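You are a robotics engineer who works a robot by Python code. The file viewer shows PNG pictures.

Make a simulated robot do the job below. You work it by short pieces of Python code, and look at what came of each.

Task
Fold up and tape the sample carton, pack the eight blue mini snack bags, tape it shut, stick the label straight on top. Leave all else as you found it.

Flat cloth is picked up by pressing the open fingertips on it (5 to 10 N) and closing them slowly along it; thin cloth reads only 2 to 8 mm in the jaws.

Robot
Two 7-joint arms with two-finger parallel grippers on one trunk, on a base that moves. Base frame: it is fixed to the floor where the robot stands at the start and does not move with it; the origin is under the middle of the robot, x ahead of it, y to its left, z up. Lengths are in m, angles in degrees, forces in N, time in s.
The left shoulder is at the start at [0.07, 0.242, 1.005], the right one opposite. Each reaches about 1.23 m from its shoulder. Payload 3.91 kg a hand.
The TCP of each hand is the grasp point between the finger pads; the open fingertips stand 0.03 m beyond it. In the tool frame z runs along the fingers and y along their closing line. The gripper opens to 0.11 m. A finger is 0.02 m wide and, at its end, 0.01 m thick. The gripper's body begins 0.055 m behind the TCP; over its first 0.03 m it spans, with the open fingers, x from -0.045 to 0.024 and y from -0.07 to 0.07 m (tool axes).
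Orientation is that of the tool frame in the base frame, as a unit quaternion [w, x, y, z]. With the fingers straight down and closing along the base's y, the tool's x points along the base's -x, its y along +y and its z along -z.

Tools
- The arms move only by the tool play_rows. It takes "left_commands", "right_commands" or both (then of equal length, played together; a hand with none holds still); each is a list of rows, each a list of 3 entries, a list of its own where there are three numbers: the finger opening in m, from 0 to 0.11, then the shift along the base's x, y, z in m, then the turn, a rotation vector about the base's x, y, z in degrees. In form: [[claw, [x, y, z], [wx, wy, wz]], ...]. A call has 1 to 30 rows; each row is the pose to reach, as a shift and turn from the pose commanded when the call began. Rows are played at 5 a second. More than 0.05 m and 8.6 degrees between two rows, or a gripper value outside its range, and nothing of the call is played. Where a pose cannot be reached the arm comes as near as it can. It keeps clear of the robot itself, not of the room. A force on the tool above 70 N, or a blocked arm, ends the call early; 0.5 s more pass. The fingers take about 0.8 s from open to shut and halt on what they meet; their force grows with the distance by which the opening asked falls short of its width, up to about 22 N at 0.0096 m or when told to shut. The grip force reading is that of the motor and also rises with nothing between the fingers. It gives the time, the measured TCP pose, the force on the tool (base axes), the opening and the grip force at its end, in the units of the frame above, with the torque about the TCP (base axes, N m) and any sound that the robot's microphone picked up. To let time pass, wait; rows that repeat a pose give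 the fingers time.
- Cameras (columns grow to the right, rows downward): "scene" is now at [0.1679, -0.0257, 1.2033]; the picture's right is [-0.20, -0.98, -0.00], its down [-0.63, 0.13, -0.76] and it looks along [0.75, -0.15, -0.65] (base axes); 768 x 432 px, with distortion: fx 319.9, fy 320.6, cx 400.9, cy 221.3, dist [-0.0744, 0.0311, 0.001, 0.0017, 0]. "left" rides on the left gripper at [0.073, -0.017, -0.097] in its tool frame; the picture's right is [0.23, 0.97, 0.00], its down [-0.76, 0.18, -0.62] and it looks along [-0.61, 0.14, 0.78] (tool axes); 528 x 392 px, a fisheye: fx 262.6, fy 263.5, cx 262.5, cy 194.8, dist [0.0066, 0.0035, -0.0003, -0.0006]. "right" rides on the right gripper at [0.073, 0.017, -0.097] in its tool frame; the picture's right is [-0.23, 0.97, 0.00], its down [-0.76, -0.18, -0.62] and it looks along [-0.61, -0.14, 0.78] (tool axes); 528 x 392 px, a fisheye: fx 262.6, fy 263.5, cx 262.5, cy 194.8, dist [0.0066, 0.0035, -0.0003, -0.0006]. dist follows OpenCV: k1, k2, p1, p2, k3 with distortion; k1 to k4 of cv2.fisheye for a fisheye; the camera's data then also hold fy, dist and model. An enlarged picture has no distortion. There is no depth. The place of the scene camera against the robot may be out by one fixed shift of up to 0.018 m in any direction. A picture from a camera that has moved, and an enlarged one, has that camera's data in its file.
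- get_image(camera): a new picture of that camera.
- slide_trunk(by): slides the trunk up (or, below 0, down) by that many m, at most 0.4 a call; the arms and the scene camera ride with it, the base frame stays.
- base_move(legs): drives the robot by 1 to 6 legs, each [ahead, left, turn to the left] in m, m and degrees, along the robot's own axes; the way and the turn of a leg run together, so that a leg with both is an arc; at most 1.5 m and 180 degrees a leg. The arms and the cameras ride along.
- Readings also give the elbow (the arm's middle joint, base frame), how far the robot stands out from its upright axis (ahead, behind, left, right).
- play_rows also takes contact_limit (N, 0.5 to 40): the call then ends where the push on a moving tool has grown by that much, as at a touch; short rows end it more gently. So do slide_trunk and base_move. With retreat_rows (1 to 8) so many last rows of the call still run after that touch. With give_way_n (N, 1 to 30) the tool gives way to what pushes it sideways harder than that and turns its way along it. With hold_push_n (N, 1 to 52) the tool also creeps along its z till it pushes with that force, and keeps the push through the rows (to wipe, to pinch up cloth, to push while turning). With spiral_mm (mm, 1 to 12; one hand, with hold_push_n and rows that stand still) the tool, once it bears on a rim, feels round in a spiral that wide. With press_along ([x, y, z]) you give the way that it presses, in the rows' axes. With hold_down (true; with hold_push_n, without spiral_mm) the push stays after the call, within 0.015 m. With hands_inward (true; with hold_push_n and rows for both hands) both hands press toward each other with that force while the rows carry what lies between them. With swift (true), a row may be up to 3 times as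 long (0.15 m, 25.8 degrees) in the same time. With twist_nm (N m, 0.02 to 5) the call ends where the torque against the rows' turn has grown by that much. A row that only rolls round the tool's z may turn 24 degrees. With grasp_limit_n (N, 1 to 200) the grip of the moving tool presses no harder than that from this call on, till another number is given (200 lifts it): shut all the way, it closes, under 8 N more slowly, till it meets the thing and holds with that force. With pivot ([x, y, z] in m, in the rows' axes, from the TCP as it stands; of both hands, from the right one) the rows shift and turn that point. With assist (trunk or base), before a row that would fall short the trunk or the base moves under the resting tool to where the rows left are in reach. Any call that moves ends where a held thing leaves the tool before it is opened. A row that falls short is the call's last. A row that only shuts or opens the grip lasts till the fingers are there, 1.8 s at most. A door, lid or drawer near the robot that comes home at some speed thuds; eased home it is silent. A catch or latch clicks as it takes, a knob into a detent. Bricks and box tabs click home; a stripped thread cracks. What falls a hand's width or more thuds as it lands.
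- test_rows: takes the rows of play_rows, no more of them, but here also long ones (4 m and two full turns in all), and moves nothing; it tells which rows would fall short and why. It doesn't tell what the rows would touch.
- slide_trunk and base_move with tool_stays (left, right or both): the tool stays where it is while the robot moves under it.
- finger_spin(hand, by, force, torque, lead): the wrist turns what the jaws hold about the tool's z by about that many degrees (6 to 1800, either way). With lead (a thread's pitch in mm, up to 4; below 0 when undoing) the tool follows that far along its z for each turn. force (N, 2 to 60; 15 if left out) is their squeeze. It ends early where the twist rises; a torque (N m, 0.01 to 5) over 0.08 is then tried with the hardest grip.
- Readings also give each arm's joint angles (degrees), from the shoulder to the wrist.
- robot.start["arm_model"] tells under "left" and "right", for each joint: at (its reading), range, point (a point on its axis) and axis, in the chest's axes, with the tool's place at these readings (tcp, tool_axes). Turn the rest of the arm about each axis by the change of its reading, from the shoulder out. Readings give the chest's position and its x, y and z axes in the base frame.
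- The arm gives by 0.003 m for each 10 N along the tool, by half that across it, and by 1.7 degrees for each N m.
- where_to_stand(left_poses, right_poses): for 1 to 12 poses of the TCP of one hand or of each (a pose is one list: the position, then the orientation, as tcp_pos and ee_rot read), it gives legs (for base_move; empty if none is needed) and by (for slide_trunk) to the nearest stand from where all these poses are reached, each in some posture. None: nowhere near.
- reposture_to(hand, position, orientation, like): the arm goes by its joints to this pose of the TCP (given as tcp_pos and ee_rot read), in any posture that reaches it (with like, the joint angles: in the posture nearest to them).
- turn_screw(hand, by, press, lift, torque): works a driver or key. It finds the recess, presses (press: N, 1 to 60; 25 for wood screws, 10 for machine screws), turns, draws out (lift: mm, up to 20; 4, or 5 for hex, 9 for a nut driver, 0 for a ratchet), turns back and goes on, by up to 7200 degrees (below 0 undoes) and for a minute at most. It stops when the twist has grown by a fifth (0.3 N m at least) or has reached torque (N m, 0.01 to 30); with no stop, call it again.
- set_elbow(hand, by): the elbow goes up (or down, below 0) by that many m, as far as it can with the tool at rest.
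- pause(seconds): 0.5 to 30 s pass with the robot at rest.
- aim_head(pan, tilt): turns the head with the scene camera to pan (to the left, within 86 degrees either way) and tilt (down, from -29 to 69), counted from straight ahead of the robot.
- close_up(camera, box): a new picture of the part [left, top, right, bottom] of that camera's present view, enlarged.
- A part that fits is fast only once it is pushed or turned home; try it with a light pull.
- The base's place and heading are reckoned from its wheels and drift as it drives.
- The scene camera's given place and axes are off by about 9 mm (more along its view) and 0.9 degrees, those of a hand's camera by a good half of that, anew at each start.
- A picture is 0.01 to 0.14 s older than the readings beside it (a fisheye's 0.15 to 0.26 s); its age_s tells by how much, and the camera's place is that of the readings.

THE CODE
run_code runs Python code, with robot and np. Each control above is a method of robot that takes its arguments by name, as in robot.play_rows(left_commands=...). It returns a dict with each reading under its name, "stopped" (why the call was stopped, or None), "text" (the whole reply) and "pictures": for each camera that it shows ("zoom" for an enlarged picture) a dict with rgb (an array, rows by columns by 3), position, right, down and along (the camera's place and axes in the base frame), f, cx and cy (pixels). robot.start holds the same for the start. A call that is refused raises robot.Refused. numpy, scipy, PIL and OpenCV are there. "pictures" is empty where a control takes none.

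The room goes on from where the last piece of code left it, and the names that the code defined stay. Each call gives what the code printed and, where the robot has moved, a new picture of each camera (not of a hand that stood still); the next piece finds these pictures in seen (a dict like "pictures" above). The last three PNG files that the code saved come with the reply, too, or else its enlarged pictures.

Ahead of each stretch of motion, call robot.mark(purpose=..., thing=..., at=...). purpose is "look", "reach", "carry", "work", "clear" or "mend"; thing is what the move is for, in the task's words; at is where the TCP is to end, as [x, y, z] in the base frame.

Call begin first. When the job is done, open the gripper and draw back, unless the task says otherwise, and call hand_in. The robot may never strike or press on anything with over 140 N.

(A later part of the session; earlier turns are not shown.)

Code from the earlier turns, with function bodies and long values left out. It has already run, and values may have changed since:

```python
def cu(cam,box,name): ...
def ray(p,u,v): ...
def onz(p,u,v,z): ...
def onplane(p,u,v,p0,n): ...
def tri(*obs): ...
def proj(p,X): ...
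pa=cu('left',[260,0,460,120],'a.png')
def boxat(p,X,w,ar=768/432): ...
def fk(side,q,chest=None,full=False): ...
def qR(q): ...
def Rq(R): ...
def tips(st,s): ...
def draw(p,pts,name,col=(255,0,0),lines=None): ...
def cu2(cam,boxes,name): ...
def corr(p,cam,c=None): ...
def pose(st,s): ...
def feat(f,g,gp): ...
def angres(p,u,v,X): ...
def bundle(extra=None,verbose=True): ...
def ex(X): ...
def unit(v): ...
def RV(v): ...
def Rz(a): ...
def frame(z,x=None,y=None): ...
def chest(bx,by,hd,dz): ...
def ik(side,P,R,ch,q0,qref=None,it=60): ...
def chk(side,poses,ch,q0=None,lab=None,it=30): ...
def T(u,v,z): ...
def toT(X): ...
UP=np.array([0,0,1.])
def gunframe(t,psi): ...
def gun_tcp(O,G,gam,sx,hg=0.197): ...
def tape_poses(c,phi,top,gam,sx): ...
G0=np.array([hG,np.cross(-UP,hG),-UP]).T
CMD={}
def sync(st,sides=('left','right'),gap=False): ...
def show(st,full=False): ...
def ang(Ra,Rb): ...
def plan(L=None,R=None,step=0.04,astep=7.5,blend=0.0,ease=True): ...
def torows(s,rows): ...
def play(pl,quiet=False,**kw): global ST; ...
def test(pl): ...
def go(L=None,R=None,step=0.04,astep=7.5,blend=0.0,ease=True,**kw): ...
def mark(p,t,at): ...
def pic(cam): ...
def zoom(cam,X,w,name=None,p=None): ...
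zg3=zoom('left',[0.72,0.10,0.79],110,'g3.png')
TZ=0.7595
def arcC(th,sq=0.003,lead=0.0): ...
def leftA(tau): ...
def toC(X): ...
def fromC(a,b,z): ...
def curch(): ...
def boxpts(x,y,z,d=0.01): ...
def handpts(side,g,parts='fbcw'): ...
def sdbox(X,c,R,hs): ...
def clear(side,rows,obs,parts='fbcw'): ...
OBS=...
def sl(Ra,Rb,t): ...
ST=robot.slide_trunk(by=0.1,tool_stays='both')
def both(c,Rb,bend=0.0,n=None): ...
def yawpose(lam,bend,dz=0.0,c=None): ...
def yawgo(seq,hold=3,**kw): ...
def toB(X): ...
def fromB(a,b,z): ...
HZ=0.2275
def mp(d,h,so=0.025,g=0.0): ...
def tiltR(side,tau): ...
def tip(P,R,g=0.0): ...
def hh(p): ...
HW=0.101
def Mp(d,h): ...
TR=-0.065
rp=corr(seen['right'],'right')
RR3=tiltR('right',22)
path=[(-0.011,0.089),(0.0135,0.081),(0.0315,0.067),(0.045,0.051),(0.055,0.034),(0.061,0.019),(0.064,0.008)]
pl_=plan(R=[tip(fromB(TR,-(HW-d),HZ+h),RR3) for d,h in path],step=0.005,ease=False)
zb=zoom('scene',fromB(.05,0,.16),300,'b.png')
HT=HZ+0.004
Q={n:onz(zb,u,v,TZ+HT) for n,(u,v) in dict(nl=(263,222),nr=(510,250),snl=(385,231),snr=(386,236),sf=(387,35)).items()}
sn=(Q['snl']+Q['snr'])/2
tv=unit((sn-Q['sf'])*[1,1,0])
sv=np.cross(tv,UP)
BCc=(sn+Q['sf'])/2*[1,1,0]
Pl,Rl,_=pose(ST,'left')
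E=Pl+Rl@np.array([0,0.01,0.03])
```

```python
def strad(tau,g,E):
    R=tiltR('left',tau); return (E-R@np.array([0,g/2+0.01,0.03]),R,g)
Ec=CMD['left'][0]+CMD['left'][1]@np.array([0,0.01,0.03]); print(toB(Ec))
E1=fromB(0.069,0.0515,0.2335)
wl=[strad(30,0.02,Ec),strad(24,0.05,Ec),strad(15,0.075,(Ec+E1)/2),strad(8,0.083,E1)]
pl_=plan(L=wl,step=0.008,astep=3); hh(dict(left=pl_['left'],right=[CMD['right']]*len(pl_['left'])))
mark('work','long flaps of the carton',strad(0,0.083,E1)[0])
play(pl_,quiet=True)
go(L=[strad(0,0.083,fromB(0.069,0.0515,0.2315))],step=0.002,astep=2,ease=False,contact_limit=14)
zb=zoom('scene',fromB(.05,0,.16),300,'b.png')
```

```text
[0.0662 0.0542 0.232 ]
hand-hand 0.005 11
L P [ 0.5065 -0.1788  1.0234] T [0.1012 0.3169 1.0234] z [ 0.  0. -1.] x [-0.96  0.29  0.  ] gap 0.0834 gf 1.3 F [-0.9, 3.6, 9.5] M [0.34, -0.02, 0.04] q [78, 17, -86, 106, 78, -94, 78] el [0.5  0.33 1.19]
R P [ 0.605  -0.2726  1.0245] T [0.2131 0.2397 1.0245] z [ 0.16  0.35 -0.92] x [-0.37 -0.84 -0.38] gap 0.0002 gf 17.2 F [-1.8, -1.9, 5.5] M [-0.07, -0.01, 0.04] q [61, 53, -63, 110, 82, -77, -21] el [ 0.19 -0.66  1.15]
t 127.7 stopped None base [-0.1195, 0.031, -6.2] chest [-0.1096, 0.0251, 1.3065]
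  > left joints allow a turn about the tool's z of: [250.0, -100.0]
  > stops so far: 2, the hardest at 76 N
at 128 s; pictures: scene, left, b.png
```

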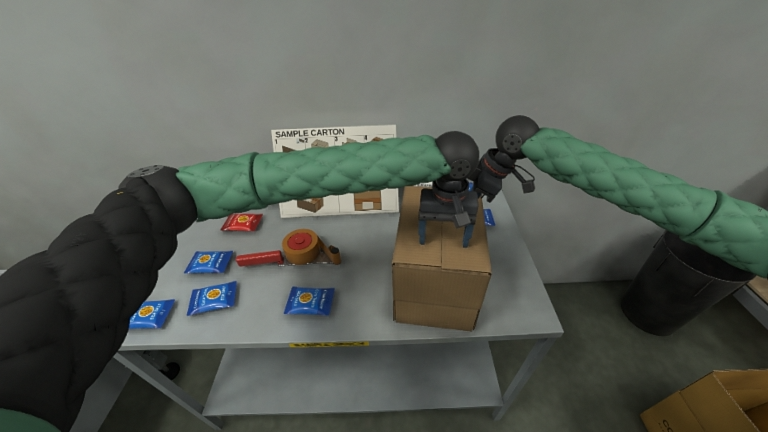

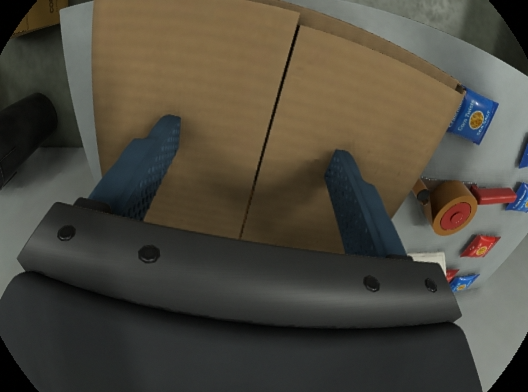

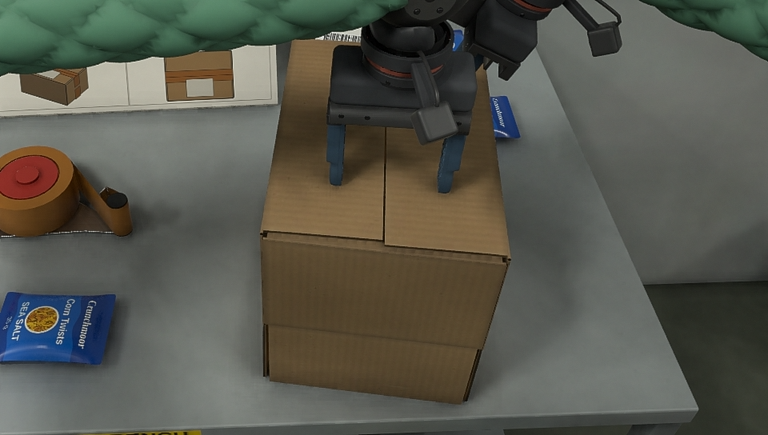

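```python
for top in (HT,0.135):
  for sx in (1,-1):
    print('--',top,sx)
    pk=gun_tcp(np.array([0.702,0.0775,TZ+.03]),G0,25,sx)
    q=chk('left',[pk],curch(),q0=[60,30,-70,80,70,-80,-30 if sx==1 else 150],lab=['pick'],it=40)
    ps=[gun_tcp(fromB(a,0,top+z),gunframe(-tv,psi),25,sx) for a,z,psi in [(0.155,-.05,-80),(.15,.01,-30),(.13,.014,10),(0,.014,10),(-.13,.014,10),(-.15,.01,50),(-.155,-.045,80)]]
    mid=[(pk[0]+(ps[0][0]-pk[0])*f+UP*0.1*np.sin(np.pi*f),sl(pk[1],ps[2][1],f)) for f in (.33,.66,1)]
    q=chk('left',mid+ps,curch(),q0=q,it=15)
```

```text
-- 0.2315 1
left pick [ 67.  41. -92.  84.  56. -89. -43.] err 0.000 0.0 elbow [0.41 0.54 1.14]
left 0 [ 65.  56. -95. 129.  11. -71. -37.] err 0.000 0.0 elbow [0.33 0.65 1.17]
left 1 [ 51.  57. -96. 138. -55. -44. -28.] err 0.000 0.0 elbow [0.27 0.66 1.1 ]
left 2 [  57.   40. -111.  125. -136.  -40.   10.] err 0.000 0.0 elbow [0.37 0.54 1.06]
left 3 [  81.   32. -125.  123. -162.  -40.  -46.] err 0.000 0.0 elbow [0.47 0.47 1.21]
left 4 [  93.   34. -119.  125. -130.  -49.   -8.] err 0.000 0.0 elbow [0.47 0.48 1.31]
left 5 [  93.   31. -115.  113. -113.  -49.   27.] err 0.000 0.0 elbow [0.48 0.46 1.32]
left 6 [  92.   25. -113.   95. -120.  -54.   42.] err 0.000 0.0 elbow [0.5  0.4  1.31]
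left 7 [  91.   16. -114.   72. -125.  -61.   55.] err 0.000 0.0 elbow [0.52 0.31 1.3 ]
left 8 [  87.    4. -119.   48. -121.  -56.   99.] err 0.000 0.0 elbow [0.52 0.21 1.26]
left 9 [  75.   -9. -127.   15. -129.  -58.  140.] err 0.000 0.0 elbow [0.47 0.09 1.15]
-- 0.2315 -1
left pick [ 61.  41. -83.  84.  51. -93. 134.] err 0.000 0.0 elbow [0.39 0.55 1.1 ]
left 0 [ 56.  56. -83. 129.  10. -72. 137.] err 0.000 0.0 elbow [0.3  0.65 1.12]
left 1 [ 38.  57. -81. 138. -52. -38. 144.] err 0.000 0.0 elbow [0.23 0.67 1.05]
left 2 [  71.   33. -128.  125. -121.  -52.  172.] err 0.000 5.2 elbow [0.44 0.49 1.14]
left 3 [  87.   28. -133.  123. -151.  -43.  124.] err 0.000 0.0 elbow [0.49 0.44 1.26]
left 4 [ 102.   28. -130.  125. -121.  -58.  165.] err 0.000 0.0 elbow [0.48 0.44 1.39]
left 5 [ 111.   19. -138.  113.  -97.  -70.  172.] err 0.000 28.6 elbow [0.49 0.36 1.47]
left 6 [ 111.   11. -142.   95.  -96.  -77.  172.] err 0.000 41.5 elbow [0.49 0.28 1.47]
left 7 [ 106.    4. -144.   73.  -95.  -81.  172.] err 0.002 55.6 elbow [0.5  0.22 1.43]
left 8 [  97.   -1. -143.   54.  -90.  -65.  172.] err 0.015 97.8 elbow [0.51 0.17 1.34]
left 9 [  88.   -6. -147.   39.  -94.  -53.  172.] err 0.036 130.7 elbow [0.5  0.12 1.26]
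-- 0.135 1
left pick [ 67.  41. -92.  84.  56. -89. -43.] err 0.000 0.0 elbow [0.41 0.54 1.14]
left 0 [ 63.  55. -96. 126.   8. -70. -35.] err 0.000 0.0 elbow [0.33 0.65 1.15]
left 1 [ 47.  55. -97. 132. -64. -44. -22.] err 0.000 0.0 elbow [0.27 0.66 1.07]
left 2 [  53.   37. -115.  115. -141.  -48.   10.] err 0.000 0.0 elbow [0.36 0.52 1.02]
left 3 [  75.   29. -129.  114. -162.  -44.  -52.] err 0.000 0.0 elbow [0.47 0.44 1.16]
left 4 [  87.   31. -124.  119. -134.  -54.  -12.] err 0.000 0.0 elbow [0.48 0.46 1.26]
left 5 [  87.   29. -120.  108. -117.  -54.   25.] err 0.000 0.0 elbow [0.49 0.44 1.27]
left 6 [  86.   22. -116.   90. -123.  -58.   39.] err 0.000 0.0 elbow [0.5  0.38 1.26]
left 7 [  85.   13. -115.   67. -127.  -66.   53.] err 0.000 0.0 elbow [0.51 0.29 1.24]
left 8 [  80.    0. -120.   38. -123.  -61.   99.] err 0.000 0.0 elbow [0.5  0.18 1.19]
left 9 [  67.  -14. -130.    2. -129.  -64.  142.] err 0.039 0.4 elbow [0.42 0.05 1.08]
-- 0.135 -1
left pick [ 61.  41. -83.  84.  51. -93. 134.] err 0.000 0.0 elbow [0.39 0.55 1.1 ]
left 0 [ 53.  55. -84. 126.   7. -71. 138.] err 0.000 0.0 elbow [0.3  0.65 1.11]
left 1 [ 33.  55. -82. 132. -63. -36. 152.] err 0.000 0.0 elbow [0.21 0.66 1.03]
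left 2 [  68.   28. -134.  115. -124.  -60.  172.] err 0.000 4.9 elbow [0.44 0.44 1.1 ]
left 3 [  80.   24. -136.  114. -152.  -47.  120.] err 0.000 0.0 elbow [0.49 0.41 1.2 ]
left 4 [  95.   25. -134.  119. -125.  -61.  161.] err 0.000 0.0 elbow [0.5  0.41 1.32]
left 5 [ 105.   14. -143.  108.  -99.  -76.  172.] err 0.000 24.9 elbow [0.51 0.32 1.41]
left 6 [ 104.    7. -146.   90.  -96.  -82.  172.] err 0.000 38.3 elbow [0.51 0.25 1.41]
left 7 [  99.    1. -147.   67.  -96.  -84.  172.] err 0.003 53.3 elbow [0.51 0.19 1.36]
left 8 [  89.   -4. -146.   46.  -91.  -68.  172.] err 0.015 97.8 elbow [0.51 0.15 1.27]
left 9 [  77.  -10. -147.   24.  -95.  -55.  172.] err 0.050 132.9 elbow [0.47 0.09 1.15]
at 128 s; pictures: none, as the robot has not moved
```

```python
RRs=frame(-UP,x=-tv); TH=-0.095; c=CMD['right']
wr=[(c[0]+UP*0.015,),tip(fromB(-0.085,-0.045,HT+0.035),sl(c[1],RRs,0.5),0.05),tip(fromB(TH,-0.012,HT+0.025),RRs,0.11),tip(fromB(TH,-0.012,HT+0.008),RRs,0.11)]
pl_=plan(R=wr,step=[0.01,0.03,0.03,0.012],blend=0.5); hh(dict(right=pl_['right'],left=[CMD['left']]*len(pl_['right']))); test(pl_)
```

```text
hand-hand 0.004 0
18 rows; every row is in reach
at 128 s; pictures: scene
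```

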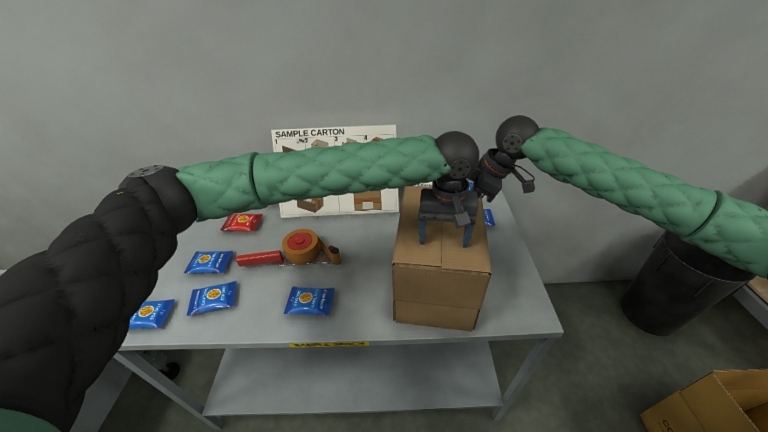

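```python
wr=[(c[0]+UP*0.012-tv*0.004,),tip(fromB(-0.085,-0.05,HT+0.03),sl(c[1],RRs,0.15),0.02),tip(fromB(-0.097,-0.035,HT+0.035),sl(c[1],RRs,0.6),0.07),tip(fromB(TH,-0.012,HT+0.022),RRs,0.11),tip(fromB(TH,-0.012,HT+0.008),RRs,0.11)]
pl_=plan(R=wr,step=[0.01,0.03,0.03,0.03,0.012],blend=0.5)
mark('work','long flaps of the carton',fromB(TH,-0.012,HT+0.03))
play(pl_,quiet=True)
go(R=[tip(fromB(TH,-0.012,HT-0.006),RRs,0.11)],step=0.002,ease=False,contact_limit=12)
print(toB(pose(ST,'right')[0]-UP*.03),toB(pose(ST,'left')[0]-UP*.03))
```

```text
** call ended off its aim or stopped
L P [ 0.5073 -0.1795  1.0243] T [0.1021 0.3164 1.0243] z [-0. -0. -1.] x [-0.95  0.3  -0.  ] gap 0.0829 gf 0.1 F [0.2, 1.4, 6.4] M [0.0, 0.02, -0.11] q [78, 16, -86, 106, 78, -94, 78] el [0.51 0.32 1.19]
R P [ 0.6637 -0.2343  1.024 ] T [0.2651 0.2867 1.024 ] z [-0.01  0.   -1.  ] x [ 0.96 -0.29 -0.01] gap 0.1082 gf 0.0 F [0.4, 0.6, 1.7] M [-0.03, 0.02, -0.01] q [73, 40, -75, 98, 78, -95, -114] el [ 0.3  -0.58  1.19]
t 133.3 stopped stopped in row 7 (right hand): the force on the tool changed by as much as was asked; the commanded pose now lies on the row's line, as far along as the tool got base [-0.1194, 0.031, -6.2] chest [-0.1067, 0.026, 1.3052]
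  > right joints allow a turn about the tool's z of: [290.0, -50.0]
  > stops so far: 2, the hardest at 76 N
  > stopped in row 7 (right hand): the force on the tool changed by as much as was asked; the commanded pose now lies on the row's line, as far along as the tool got
[-0.0934 -0.0075  0.2345] [ 0.0722 -0.0016  0.2348]
at 133 s; pictures: scene, right
```

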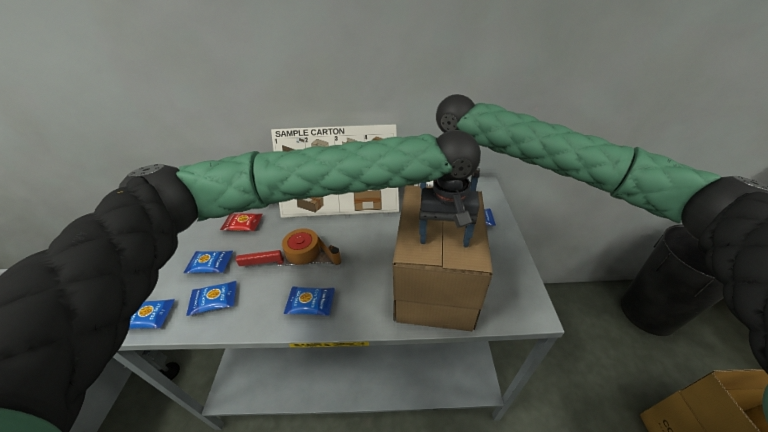

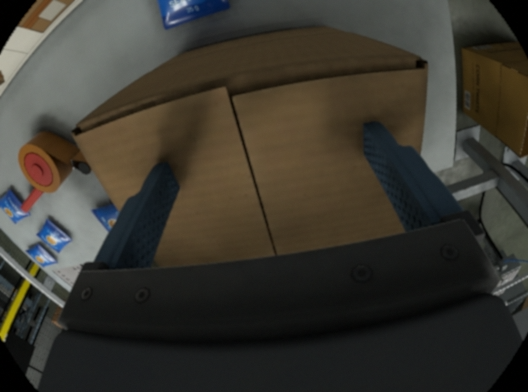

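```python
HT=0.2345
c=CMD['right']; Rhold=[c[0]-UP*0.004,c[1],0.11]
hG=Rz(-9)@np.array([0,1.,0]); G0=np.array([hG,np.cross(-UP,hG),-UP]).T
Ppk,Rpk=gun_tcp(np.array([0.702,0.0775,TZ+.03]),G0,25,1,hg=0.2)
fw=Rz(-6.2)@np.array([1.,0,0]); cl_=CMD['left']
Ph=Ppk-Rpk[:,2]*0.11+UP*0.01
wl=[(cl_[0]+UP*0.001,),(cl_[0]+UP*0.03,),(cl_[0]+UP*0.035+sv*0.17,sl(cl_[1],Rpk,0.4),0.07),(Ph-fw*0.08,Rpk,0.07)]
pl_=plan(L=wl,R=[tuple(Rhold)]*4,step=[0.0005,0.012,0.04,0.04],blend=0.8)
clear('left',pl_['left'][6:],dict(OBS,box=(fromB(0,0,.117),np.array([tv,sv,UP]).T,[.143,.103,.117]))); test(pl_)
mark('reach','tape gun',Ppk)
play(pl_)
```

```text
left {'table': (0.1123, 17), 'gun': (0.0534, 17), 'card': (0.2295, 15), 'disp': (0.3974, 13), 'b5': (0.0853, 17), 'box': (-0.0017, 0)}
24 rows; every row is in reach
L P [0.6437 0.2347 0.9061] T [0.172  0.7468 0.9061] z [ 0.06  0.41 -0.91] x [0.14 0.9  0.42] gap 0.0697 gf 0.1 F [-0.4, 0.1, 0.6] M [-0.02, -0.02, -0.04] q [81, 46, -103, 105, 66, -95, -30] el [0.41 0.58 1.24]
R P [ 0.6636 -0.2338  1.024 ] T [0.2649 0.2872 1.024 ] z [-0.01  0.   -1.  ] x [ 0.96 -0.29 -0.01] gap 0.1098 gf 0.1 F [0.1, 0.2, 12.3] M [-0.16, -0.05, 0.04] q [72, 41, -75, 98, 77, -95, -114] el [ 0.3  -0.59  1.19]
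t 139.3 stopped None base [-0.1195, 0.031, -6.2] chest [-0.1076, 0.0296, 1.3069]
  > left joints allow a turn about the tool's z of: [140.0, -210.0]
  > right joints allow a turn about the tool's z of: [290.0, -50.0]
  > stops so far: 2, the hardest at 76 N
at 139 s; pictures: scene, left
```

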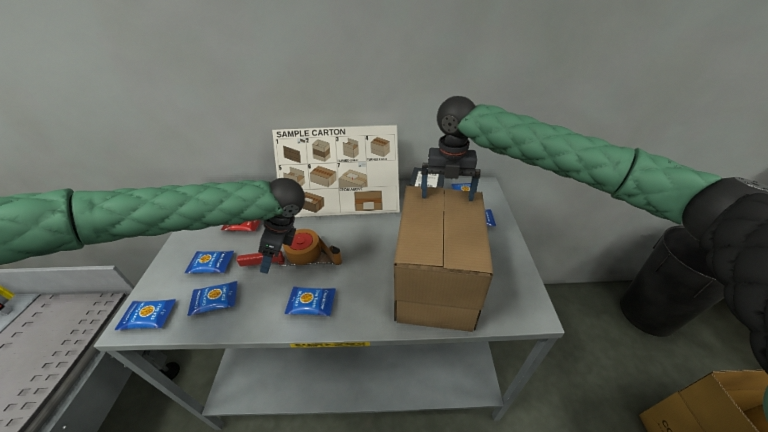

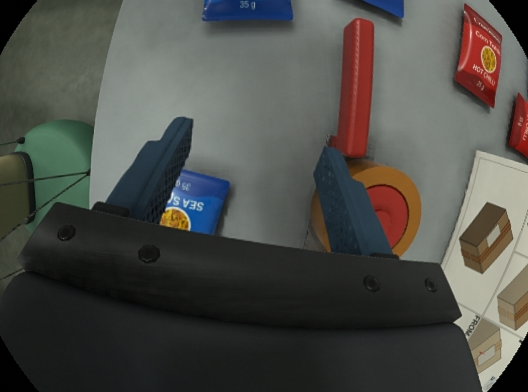

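```python
h1=zoom('left',[0.755,0.30,0.79],190,'a.png')
gs1=zoom('scene',[0.74,0.2,0.79],150,'gs1.png')
mark('reach','tape gun',Ppk)
ST=robot.base_move(legs=[[0.08,0,0]],tool_stays='right'); show(ST)
print('cmd R',CMD['right'][0]); sync(ST,('left',))
h2=zoom('left',[0.755,0.30,0.79],220,'b.png')
gs2=zoom('scene',[0.74,0.2,0.79],150,'c.png')
```

```text
L P [0.7229 0.2262 0.9061] T [0.2515 0.7508 0.9061] z [ 0.06  0.41 -0.91] x [0.14 0.9  0.42] gap 0.0697 gf 0.0 F [0.4, 0.4, 0.2] M [0.0, 0.01, -0.01] q [81, 46, -103, 105, 66, -95, -30] el [0.49 0.57 1.24]
R P [ 0.664  -0.2345  1.0238] T [0.2654 0.2866 1.0238] z [-0.01 -0.   -1.  ] x [ 0.96 -0.29 -0.01] gap 0.1098 gf 0.0 F [-1.5, 0.6, 10.9] M [-0.09, 0.0, -0.06] q [70, 45, -74, 110, 78, -96, -107] el [ 0.35 -0.63  1.18]
t 141.5 stopped None base [-0.0422, 0.0237, -6.2] chest [-0.0274, 0.0213, 1.3076]
  > stops so far: 2, the hardest at 76 N
cmd R [ 0.6637 -0.2343  1.02  ]
at 141 s; pictures: scene, left, gs1.png, b.png, c.png
```

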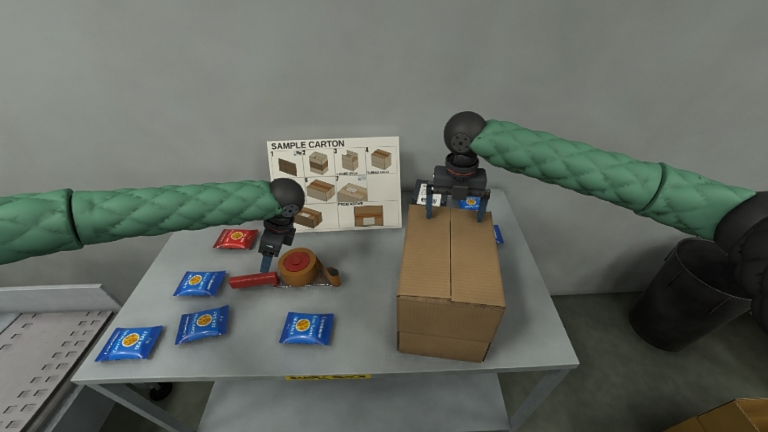

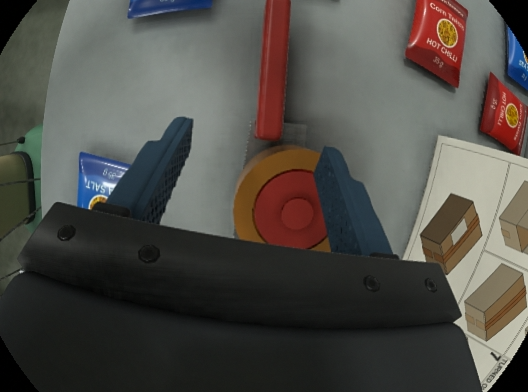

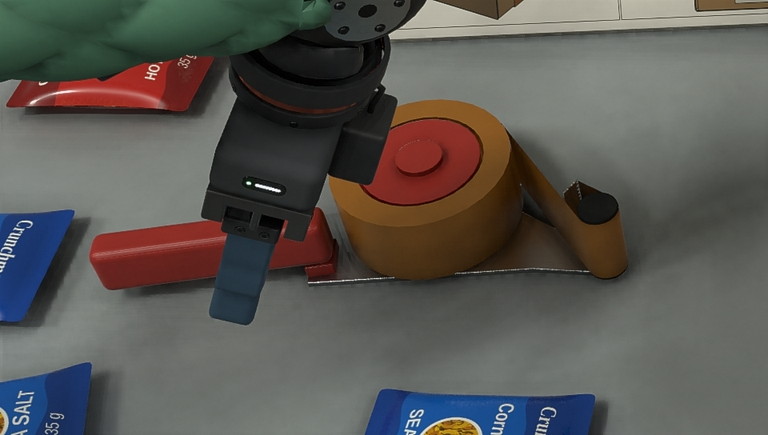

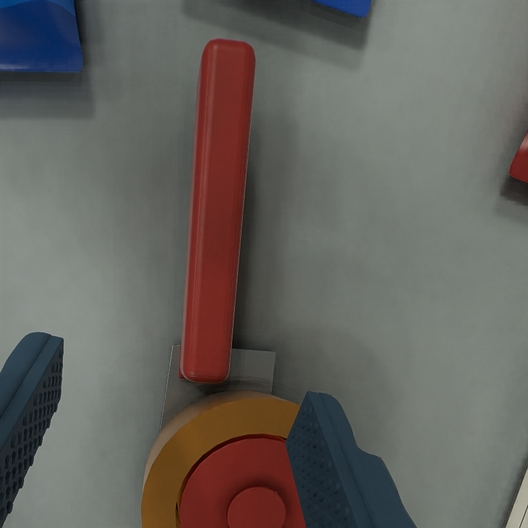

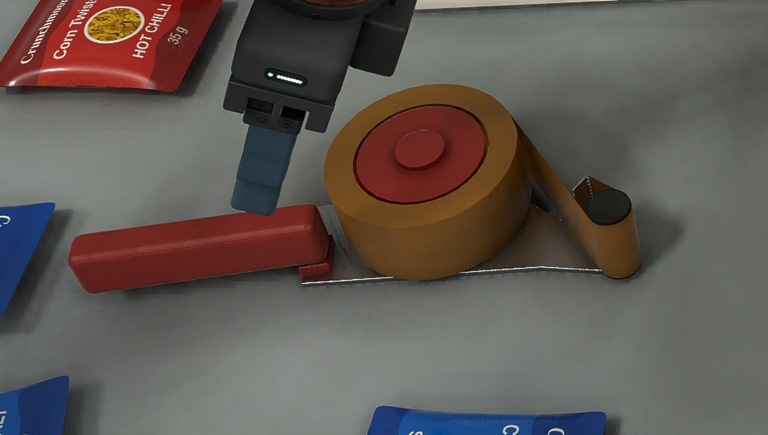

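```python
print('hub',tri((h2,257,514),(gs2,419,147)), tri((gs1,419,155),(pa if 0 else corr(pa,'left'),215,293)))
print('roller',tri((gs2,608,206),(zg3,171,241)),tri((gs1,598,206),(zg3,171,241)))
print('plate corner',tri((h2,174,345),(gs2,302,283)))
print('handle end',tri((h2,229,43),(gs2,76,244)),'handle root',tri((h2,206,376),(gs2,317,215)))
print('teeth',tri((gs2,587,177),(zg3,192,366)),tri((gs1,578,181),(zg3,192,366)),'back',tri((gs2,572,188),(zg3,237,331)))
zt=TZ+0.057
print('roller rim',[onz(zg3,u,v,zt) for u,v in[(115,250),(227,232),(178,182),(163,301)]])
print('roll rim',[onz(gs2,u,v,zt) for u,v in[(325,170),(518,135),(450,85),(395,227)]])
for z_ in (TZ+.045,):
    print('handle edges',[onz(h2,u,v,z_-0.004) for u,v in[(200,62),(255,62),(182,360),(230,360)]])
print('handle near bottom',[onplane(gs2,u,v,onz(h2,182,360,TZ+.041),np.cross(onz(h2,200,62,TZ+.041)-onz(h2,182,360,TZ+.041),UP)) for u,v in[(95,293),(290,267),(85,260),(300,231)]])
```

```text
hub (array([0.7656, 0.1796, 0.8172]), [0.0009, 0.0009]) (array([0.7623, 0.1806, 0.8197]), [0.0005, 0.0005])
roller (array([0.7024, 0.0762, 0.8147]), [0.0001, 0.0001]) (array([0.7021, 0.076 , 0.8161]), [0.0001, 0.0001])
plate corner (array([0.7263, 0.2545, 0.7603]), [0.0015, 0.0015])
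handle end (array([0.7415, 0.3651, 0.8045]), [0.0005, 0.0005]) handle root (array([0.7408, 0.2391, 0.7994]), [0.0001, 0.0001])
teeth (array([0.7302, 0.0879, 0.8096]), [0.0005, 0.0005]) (array([0.7297, 0.0876, 0.8113]), [0.0004, 0.0004]) back (array([0.7196, 0.0955, 0.8144]), [0.0001, 0.0001])
roller rim [array([0.7052, 0.0645, 0.8165]), array([0.6989, 0.0875, 0.8165]), array([0.6907, 0.075 , 0.8165]), array([0.7145, 0.077 , 0.8165])]
roll rim [array([0.7583, 0.2317, 0.8165]), array([0.7634, 0.1245, 0.8165]), array([0.8113, 0.1641, 0.8165]), array([0.7091, 0.1908, 0.8165])]
handle edges [array([0.7309, 0.3595, 0.8005]), array([0.7527, 0.3616, 0.8005]), array([0.7292, 0.2458, 0.8005]), array([0.7512, 0.2469, 0.8005])]
handle near bottom [array([0.731 , 0.3644, 0.7734]), array([0.7294, 0.2599, 0.7716]), array([0.7309, 0.3596, 0.8027]), array([0.7292, 0.2466, 0.8016])]
at 141 s; pictures: none, as the robot has not moved
```

```python
hG=unit([0.014,1,0]); G0=np.array([hG,np.cross(-UP,hG),-UP]).T; O0=np.array([0.7024,0.0762,0.7875])
gam=25; dl=0.006
Rpk=frame(np.cos(np.radians(gam))*G0[:,2]+np.sin(np.radians(gam))*hG,x=hG)
Ppk=O0+G0@np.array([0.19-dl*np.tan(np.radians(gam)),0.0355,-dl])
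c=CMD['right']; R2=Rz(2.6)@c[1]
pl_=plan(L=[(Ppk-Rpk[:,2]*0.06,Rpk,0.055),(Ppk,Rpk,0.046)],R=[(c[0]-UP*0.001,sl(c[1],R2,0.5)),(c[0]-UP*0.001,R2)],step=[0.025,0.015],blend=0.5)
mark('reach','tape gun',Ppk)
play(pl_)
h3=zoom('left',Ppk,260,'a.png'); zb=zoom('scene',fromB(.05,0,.16),300,'b.png')
```

```text
L P [0.741  0.2615 0.7927] T [0.2639 0.7885 0.7927] z [ 0.01  0.42 -0.91] x [0.02 0.91 0.42] gap 0.0454 gf 0.2 F [0.0, -0.2, 0.1] M [-0.01, 0.0, -0.02] q [74, 45, -104, 95, 63, -88, -26] el [0.48 0.56 1.19]
R P [ 0.6633 -0.2348  1.0279] T [0.2648 0.2861 1.0279] z [-0.01 -0.   -1.  ] x [ 0.96 -0.26 -0.01] gap 0.1101 gf 0.1 F [0.0, 0.3, 9.6] M [-0.01, -0.02, -0.19] q [70, 45, -74, 110, 78, -96, -109] el [ 0.34 -0.62  1.18]
t 143.5 stopped None base [-0.0424, 0.0237, -6.2] chest [-0.0273, 0.0217, 1.309]
  > left joints allow a turn about the tool's z of: [150.0, -230.0]
  > right joints allow a turn about the tool's z of: [290.0, -60.0]
  > stops so far: 2, the hardest at 76 N
at 143 s; pictures: scene, right, left, a.png, b.png
```

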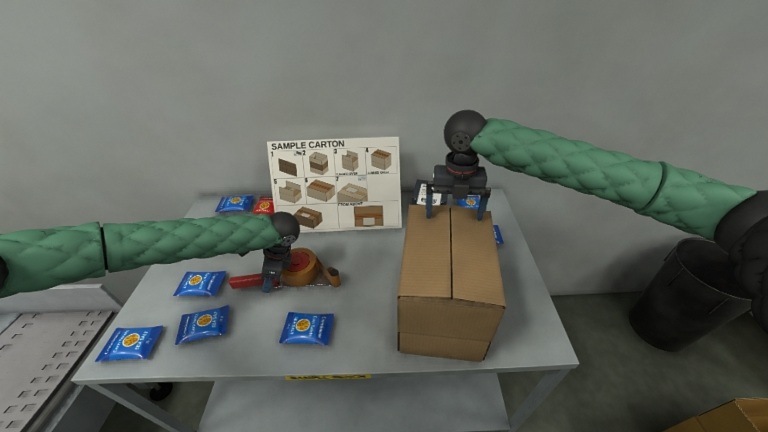

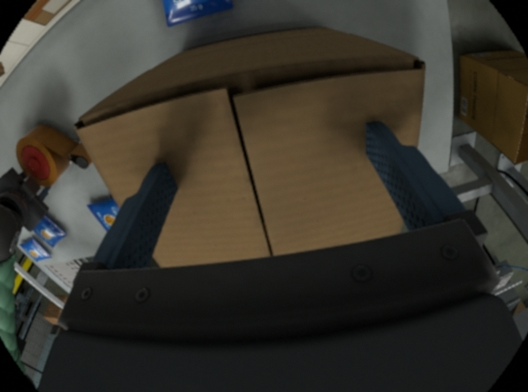

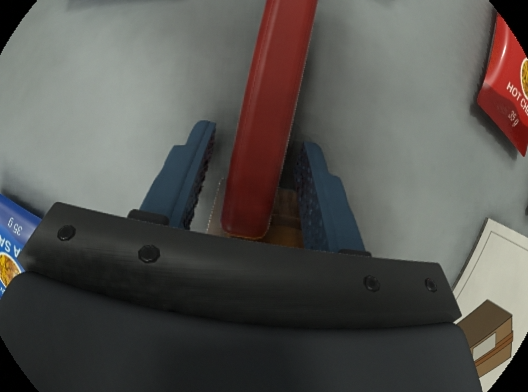

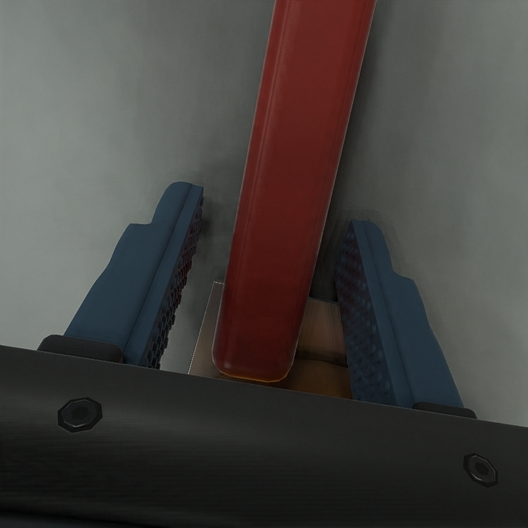

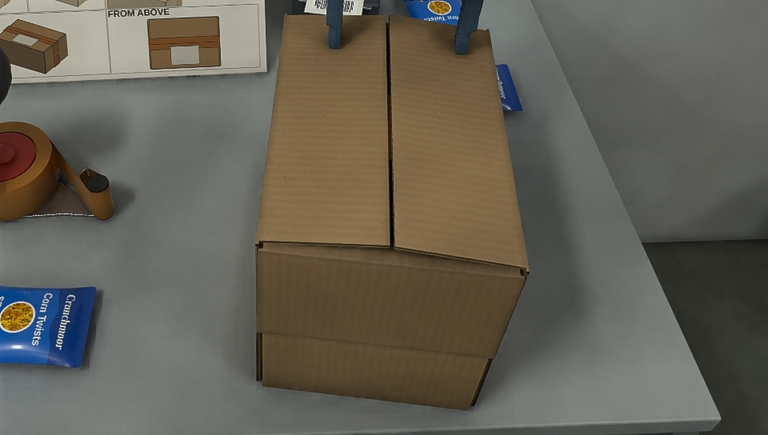

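```python
c=CMD['right']; cl_=CMD['left']
CMD['right'][0]=pose(ST,'right')[0]-UP*0.003
c=CMD['right']
mark('work','tape gun',Ppk)
play({'left':[[cl_[0],cl_[1],g] for g in(0.03,0.015,0,0,0,0)],'right':[[c[0]-UP*d,c[1],0.11] for d in(.002,.004,.006,.0065,.0065,.0065)]})
print(toB(pose(ST,'right')[0]-UP*.03))
zb=zoom('scene',fromB(.05,0,.16),300,'b.png'); gs3=zoom('scene',[0.74,0.2,0.79],150,'c.png')
```

```text
L P [0.7409 0.2618 0.7925] T [0.2638 0.7888 0.7925] z [ 0.01  0.42 -0.91] x [0.01 0.91 0.42] gap 0.0220 gf 22.0 F [-0.2, -0.1, -1.0] M [-0.07, -0.01, -0.04] q [74, 45, -104, 95, 63, -88, -26] el [0.48 0.56 1.18]
R P [ 0.6642 -0.2368  1.024 ] T [0.266  0.2843 1.024 ] z [-0.01  0.   -1.  ] x [ 0.97 -0.26 -0.01] gap 0.1092 gf 0.1 F [-0.7, -0.4, 13.6] M [-0.1, -0.06, -0.29] q [70, 45, -74, 110, 77, -96, -109] el [ 0.35 -0.63  1.18]
t 145.0 stopped None base [-0.0424, 0.0237, -6.2] chest [-0.0278, 0.0218, 1.3089]
  > left joints allow a turn about the tool's z of: [150.0, -230.0]
  > right joints allow a turn about the tool's z of: [290.0, -60.0]
  > stops so far: 2, the hardest at 76 N
[-0.0946 -0.0097  0.2345]
at 145 s; pictures: scene, right, left, b.png, c.png
```

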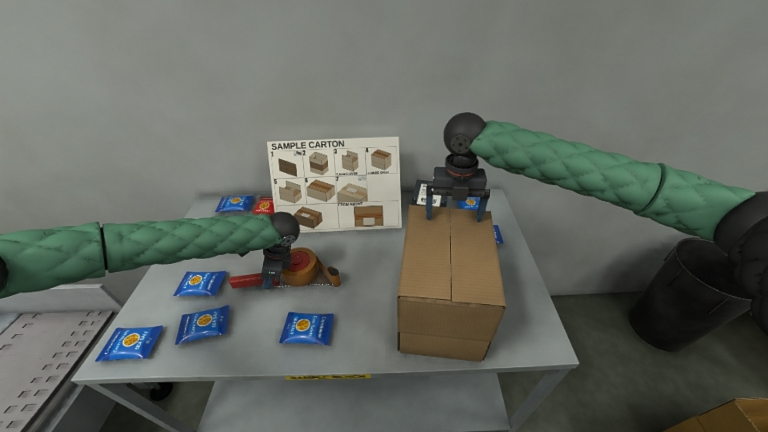

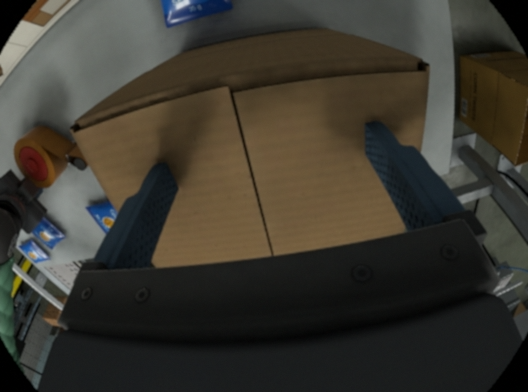

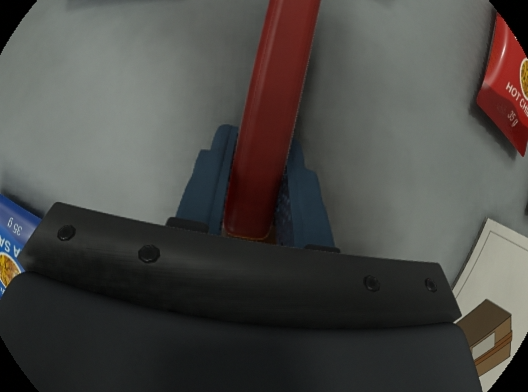

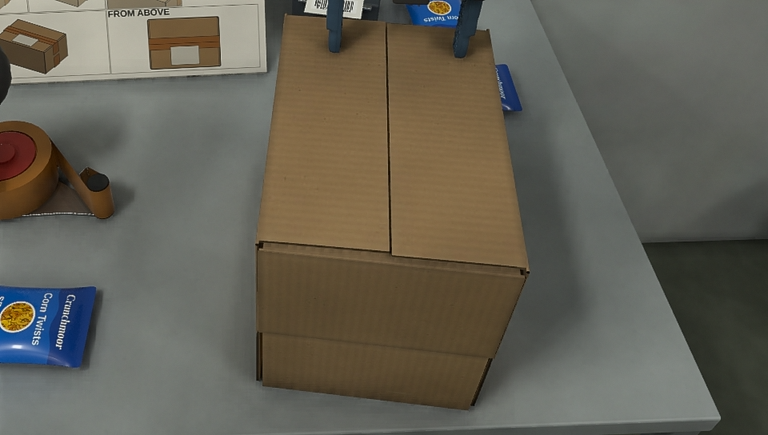

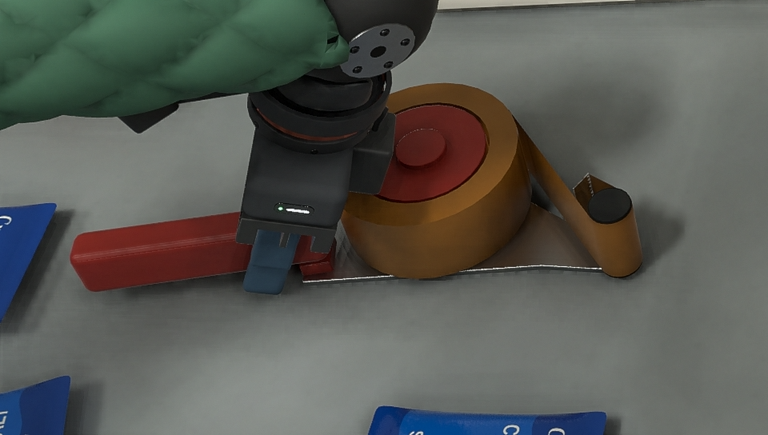

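```python
Q={n:onz(zb,u,v,TZ+HT) for n,(u,v) in dict(nl=(259,241),nr=(526,268),snl=(390,251),snr=(391,255),sf=(386,23)).items()}
print({n:toB(x) for n,x in Q.items()})
sn=(Q['snl']+Q['snr'])/2; tv=unit((sn-Q['sf'])*[1,1,0]); sv=np.cross(tv,UP); BCc=(sn+Q['sf'])/2*[1,1,0]
print('len',np.linalg.norm(sn-Q['sf']),'az',np.degrees(np.arctan2(tv[1],tv[0])),toT(BCc),toB(pose(ST,'right')[0]))
Pl,Rl,_=pose(ST,'left'); GRIP0=(Pl.copy(),Rl.copy()); Ot=Rl.T@(O0-Pl); Gt=Rl.T@G0; print(Ot)
def gp(O,G): R=G@Gt.T; return (np.array(O)-R@Ot,R,0.0)
def gB(a,z,psi,s=0.0): return gp(fromB(a,s,z),gunframe(-tv,psi))
def gun_now(st=None):
    P,R,_=pose(st or ST,'left'); return P+R@Ot,R@Gt
def circ(c,r,a0,a1,n=24): return np.array([[c[0]+r*np.cos(x),c[1]+r*np.sin(x),a] for x in np.linspace(0,2*np.pi,n,endpoint=False) for a in np.linspace(a0,a1,5)])
GP_=dict(roller=circ((0,0),.012,-.027,.027),roll=circ((.1047,.060),.0545,-.028,.026),handle=boxpts((.161,.291),(.024,.047),(-.016,.016)),blade=boxpts((.012,.0195),(.017,.0275),(-.026,.026)),plate=boxpts((.03,.178),(.015,.06),(.026,.029)))
def gclear(rows,obs,parts=('roller','roll','handle','blade','plate')):
    pts=np.vstack([GP_[k] for k in parts])@Gt.T+Ot; out={}
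    for n,(c,R,hs) in obs.items():
        d=[sdbox(P+pts@Rr.T,np.array(c),R,np.array(hs)).min() for P,Rr,g in rows]; out[n]=(round(float(min(d)),4),int(np.argmin(d)))
    print('gun',out)
def BOX(h): return (fromB(0,0,h/2),np.array([tv,sv,UP]).T,[.143,.103,h/2])
Gs=gunframe(-tv,-62)
Gm=gunframe(-tv,-35)
wl=[gp(O0+UP*0.03,G0),gp(O0+UP*0.10+[-0.04,0.01,0],sl(G0,Gm,0.2)),gp([0.52,0.06,0.93],sl(G0,Gm,0.6)),gp([0.40,-0.05,0.94],sl(G0,Gm,0.95)),gB(0.185,HT-0.055,-55,0.02),gB(0.168,HT-0.055,-62)]
pl_=plan(L=wl,step=[0.015,0.035,0.04,0.04,0.03,0.015],astep=6,blend=1.0)
ob={k:v for k,v in OBS.items() if k!='gun'}; ob['box']=BOX(HT)
gclear(pl_['left'][2:],ob); clear('left',pl_['left'][2:],ob); test(pl_)
rest=[gB(a,HT+z,psi) for a,z,psi in [(0.155,0,-60),(.15,.009,-30),(.13,.012,5),(0,.012,10),(-.13,.012,10),(-.15,.009,45),(-.155,-.01,70),(-.155,-.075,70),(-.155,-.075,40)]]
pl2=plan(L=wl+rest,astep=12,step=0.06); test(pl2)
q=chk('left',[(r[0],r[1]) for r in pl_['left'][::4]]+[r[:2] for r in rest],curch(),q0=ST['left_joint angles'],it=12)
```

```text
{'nl': array([0.1407, 0.1011, 0.2345]), 'nr': array([ 0.1437, -0.0998,  0.2345]), 'snl': array([0.1393, 0.001 , 0.2345]), 'snr': array([0.1428, 0.0003, 0.2345]), 'sf': array([-0.1309,  0.0015,  0.2345])}
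len 0.2719410197096091 az 162.8934555944389 [0.1689 0.3093 0.    ] [-0.0996 -0.0111  0.2645]
[-0.171  -0.0355 -0.0739]
gun {'table': (0.0342, 0), 'card': (0.1307, 0), 'disp': (0.3342, 0), 'b5': (0.0426, 8), 'box': (0.013, 28)}
left {'table': (0.0374, 0), 'card': (0.1371, 0), 'disp': (0.3912, 0), 'b5': (0.0737, 3), 'box': (0.0936, 28)}
31 rows; every row is in reach
35 rows; left hand would fall short: row 22, 23, 24, 25, 26, 27, 28, 29, 30 (row 22: the arm would meet the other arm; short by 0.113 m and 3.0 degrees; another posture of the arm reaches the last pose; with assist the robot looks for a place from which the rows are in reach)
left 0 [  73.   44. -103.   94.   63.  -89.  -27.] err 0.000 0.0 elbow [0.49 0.56 1.18]
left 1 [  75.   48. -100.   99.   77.  -97.  -22.] err 0.000 0.0 elbow [0.47 0.59 1.2 ]
left 2 [  74.   52.  -98.  104.   99. -102.  -10.] err 0.000 0.0 elbow [0.45 0.62 1.2 ]
left 3 [ 70.  56. -97. 112. 121. -99.   5.] err 0.000 0.0 elbow [0.42 0.65 1.19]
left 4 [ 64.  60. -94. 121. 137. -88.  17.] err 0.000 0.0 elbow [0.38 0.68 1.17]
left 5 [ 54.  59. -88. 128. 151. -70.  25.] err 0.000 0.0 elbow [0.36 0.67 1.13]
left 6 [ 39.  54. -80. 136. 159. -47.  30.] err 0.000 0.0 elbow [0.33 0.65 1.04]
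left 7 [ 30.  43. -77. 133. 143. -40.  24.] err 0.000 0.0 elbow [0.32 0.57 0.95]
left 8 [ 32.  39. -72. 134. 137. -40.  32.] err 0.000 0.0 elbow [0.33 0.54 0.94]
left 9 [ 33.  36. -64. 135. 147. -31.  60.] err 0.000 0.0 elbow [0.35 0.52 0.93]
left 10 [ 38.  32. -59. 129. 153. -20.  94.] err 0.000 0.0 elbow [0.39 0.48 0.94]
left 11 [ 40.  24. -52. 112. 148. -29. 106.] err 0.000 0.0 elbow [0.42 0.41 0.94]
left 12 [ 44.  14. -45.  93. 143. -42. 110.] err 0.000 0.0 elbow [0.45 0.32 0.94]
left 13 [ 52.  11. -51.  78. 144. -35. 140.] err 0.000 0.0 elbow [0.5  0.29 1.  ]
left 14 [ 56.  10. -58.  67. 144. -33. 161.] err 0.000 0.0 elbow [0.52 0.27 1.02]
left 15 [ 51.   7. -54.  62. 142. -37. 156.] err 0.000 0.0 elbow [0.5  0.25 0.99]
left 16 [ 43.   7. -42.  74. 135. -44. 133.] err 0.000 0.0 elbow [0.45 0.25 0.93]
at 145 s; pictures: scene
```

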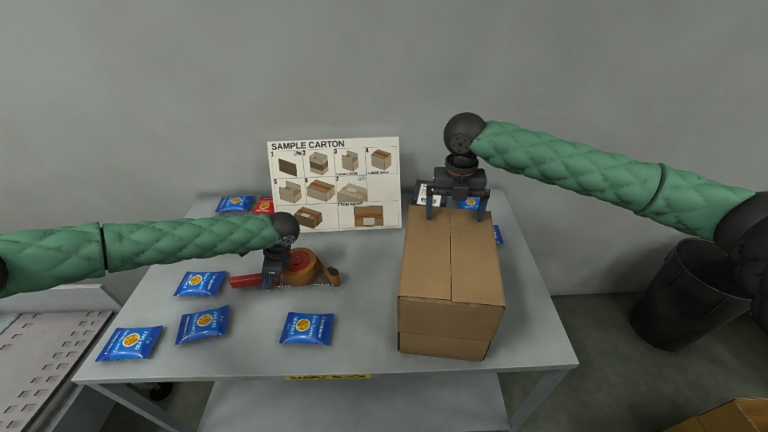

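```python
rp=pic('right'); print('far flap ends',toB(onz(rp,230,87,TZ+HT)),toB(onz(rp,234,92,TZ+HT)),'corners',toB(onz(rp,77,126,TZ+HT)),toB(onz(rp,421,70,TZ+HT)))
mark('carry','tape gun',wl[-1][0])
p={'left':pl_['left'][:4]}; play(p)
gs4=zoom('scene',[0.74,0.2,0.82],150); o,G=gun_now()
draw(gs4,[o-G[:,2]*0.0275,o+G@[.1047,.06,-.03]],'c.png')
```

```text
far flap ends [-0.1417 -0.0002  0.2345] [-0.1388 -0.0015  0.2345] corners [-0.1459  0.0946  0.2345] [-0.1395 -0.0967  0.2345]
L P [0.7073 0.265  0.84  ] T [0.2301 0.7867 0.84  ] z [-0.15  0.4  -0.9 ] x [-0.03  0.91  0.41] gap 0.0220 gf 22.2 F [0.7, -0.7, -4.2] M [0.29, 0.12, 0.01] q [76, 47, -102, 99, 72, -94, -24] el [0.48 0.58 1.2 ]
R P [ 0.6643 -0.2366  1.024 ] T [0.2661 0.2845 1.024 ] z [-0.01  0.   -1.  ] x [ 0.97 -0.26 -0.01] gap 0.1092 gf 0.0 F [-2.2, 0.4, 14.2] M [-0.04, -0.06, -0.25] q [70, 45, -74, 110, 77, -96, -109] el [ 0.35 -0.63  1.18]
t 146.2 stopped None base [-0.0424, 0.0237, -6.2] chest [-0.0287, 0.021, 1.3088]
  > left joints allow a turn about the tool's z of: [150.0, -200.0]
  > stops so far: 2, the hardest at 76 N
at 146 s; pictures: scene, left, c.png
```

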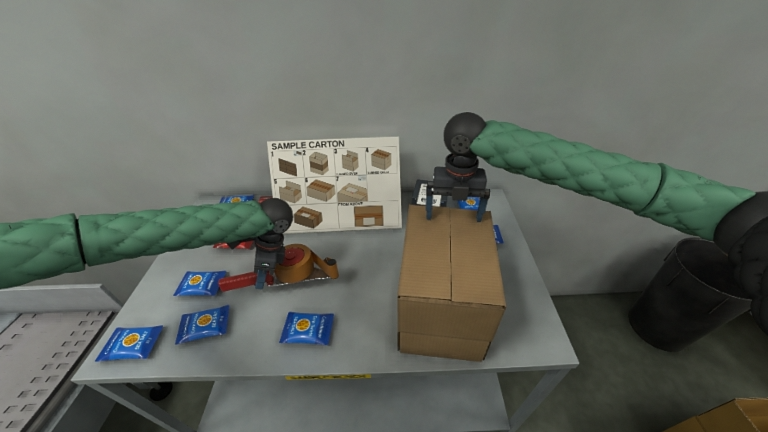

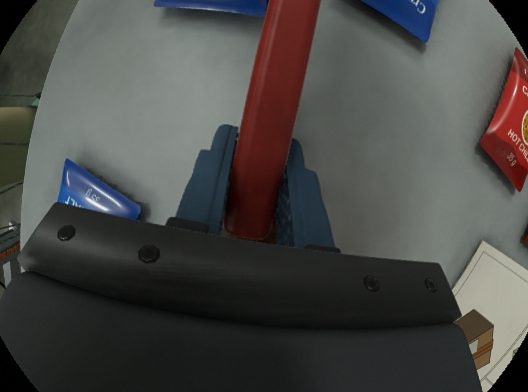

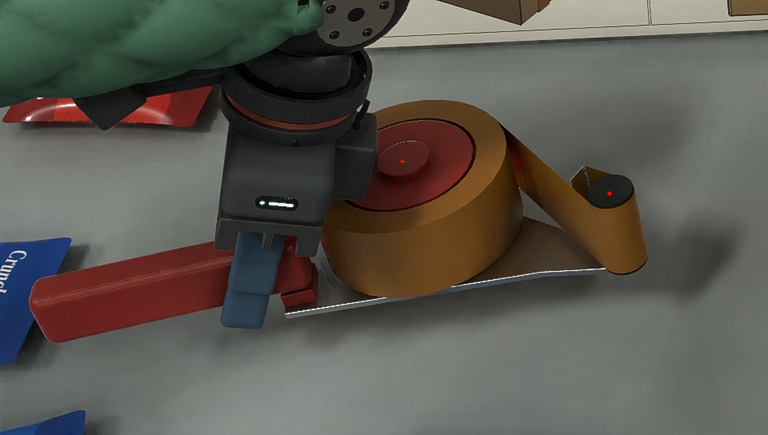

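```python
play({'left':pl_['left'][4:]})
BCc=fromB(-0.002,0,0)*[1,1,0]
def gview(name='c.png',w=200,c=None):
    o,G=gun_now(); z=zoom('scene',o+G@[.03,0,0] if c is None else c,w)
    draw(z,[o-G[:,2]*0.0275,o+G[:,2]*0.0275,o+G@[.1047,.06,-.03],o+G@[.012,.0275,-.025]],name)
    print('roller',toB(o),'psi',round(np.degrees(np.arctan2(-G[:,0]@tv,G[2,0])),1),'Fbox',np.array([tv,sv,UP])@ST['left_wrist_force'],'Ms',round(float(sv@ST['left_wrist_torque']),2),'| R',np.array([tv,sv,UP])@ST['right_wrist_force'],toB(pose(ST,'right')[0])); return z
gz=gview()
```

```text
L P [ 0.2405 -0.0885  0.9955] T [-0.1757  0.3645  0.9955] z [-0.62 -0.76  0.2 ] x [-0.64  0.64  0.42] gap 0.0220 gf 21.6 F [-0.6, -0.3, -4.4] M [0.11, 0.2, -0.01] q [25, 40, -72, 131, 134, -44, 26] el [0.29 0.55 0.92]
R P [ 0.6641 -0.2372  1.0239] T [0.266  0.2839 1.0239] z [-0.01  0.   -1.  ] x [ 0.97 -0.26 -0.01] gap 0.1092 gf 0.1 F [-0.3, 1.3, 14.4] M [-0.05, -0.04, -0.22] q [70, 45, -75, 110, 77, -96, -109] el [ 0.35 -0.62  1.18]
t 152.6 stopped None base [-0.0424, 0.0237, -6.2] chest [-0.0301, 0.0218, 1.3087]
  > left joints allow a turn about the tool's z of: [220.0, -170.0]
  > stops so far: 2, the hardest at 76 N
roller [0.1698 0.0008 0.18  ] psi -61.9 Fbox [ 0.4852 -0.4632 -4.4   ] Ms 0.22 | R [ 0.6691  1.1542 14.4   ] [-0.0977 -0.0115  0.2644]
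at 153 s; pictures: scene, left, c.png
```

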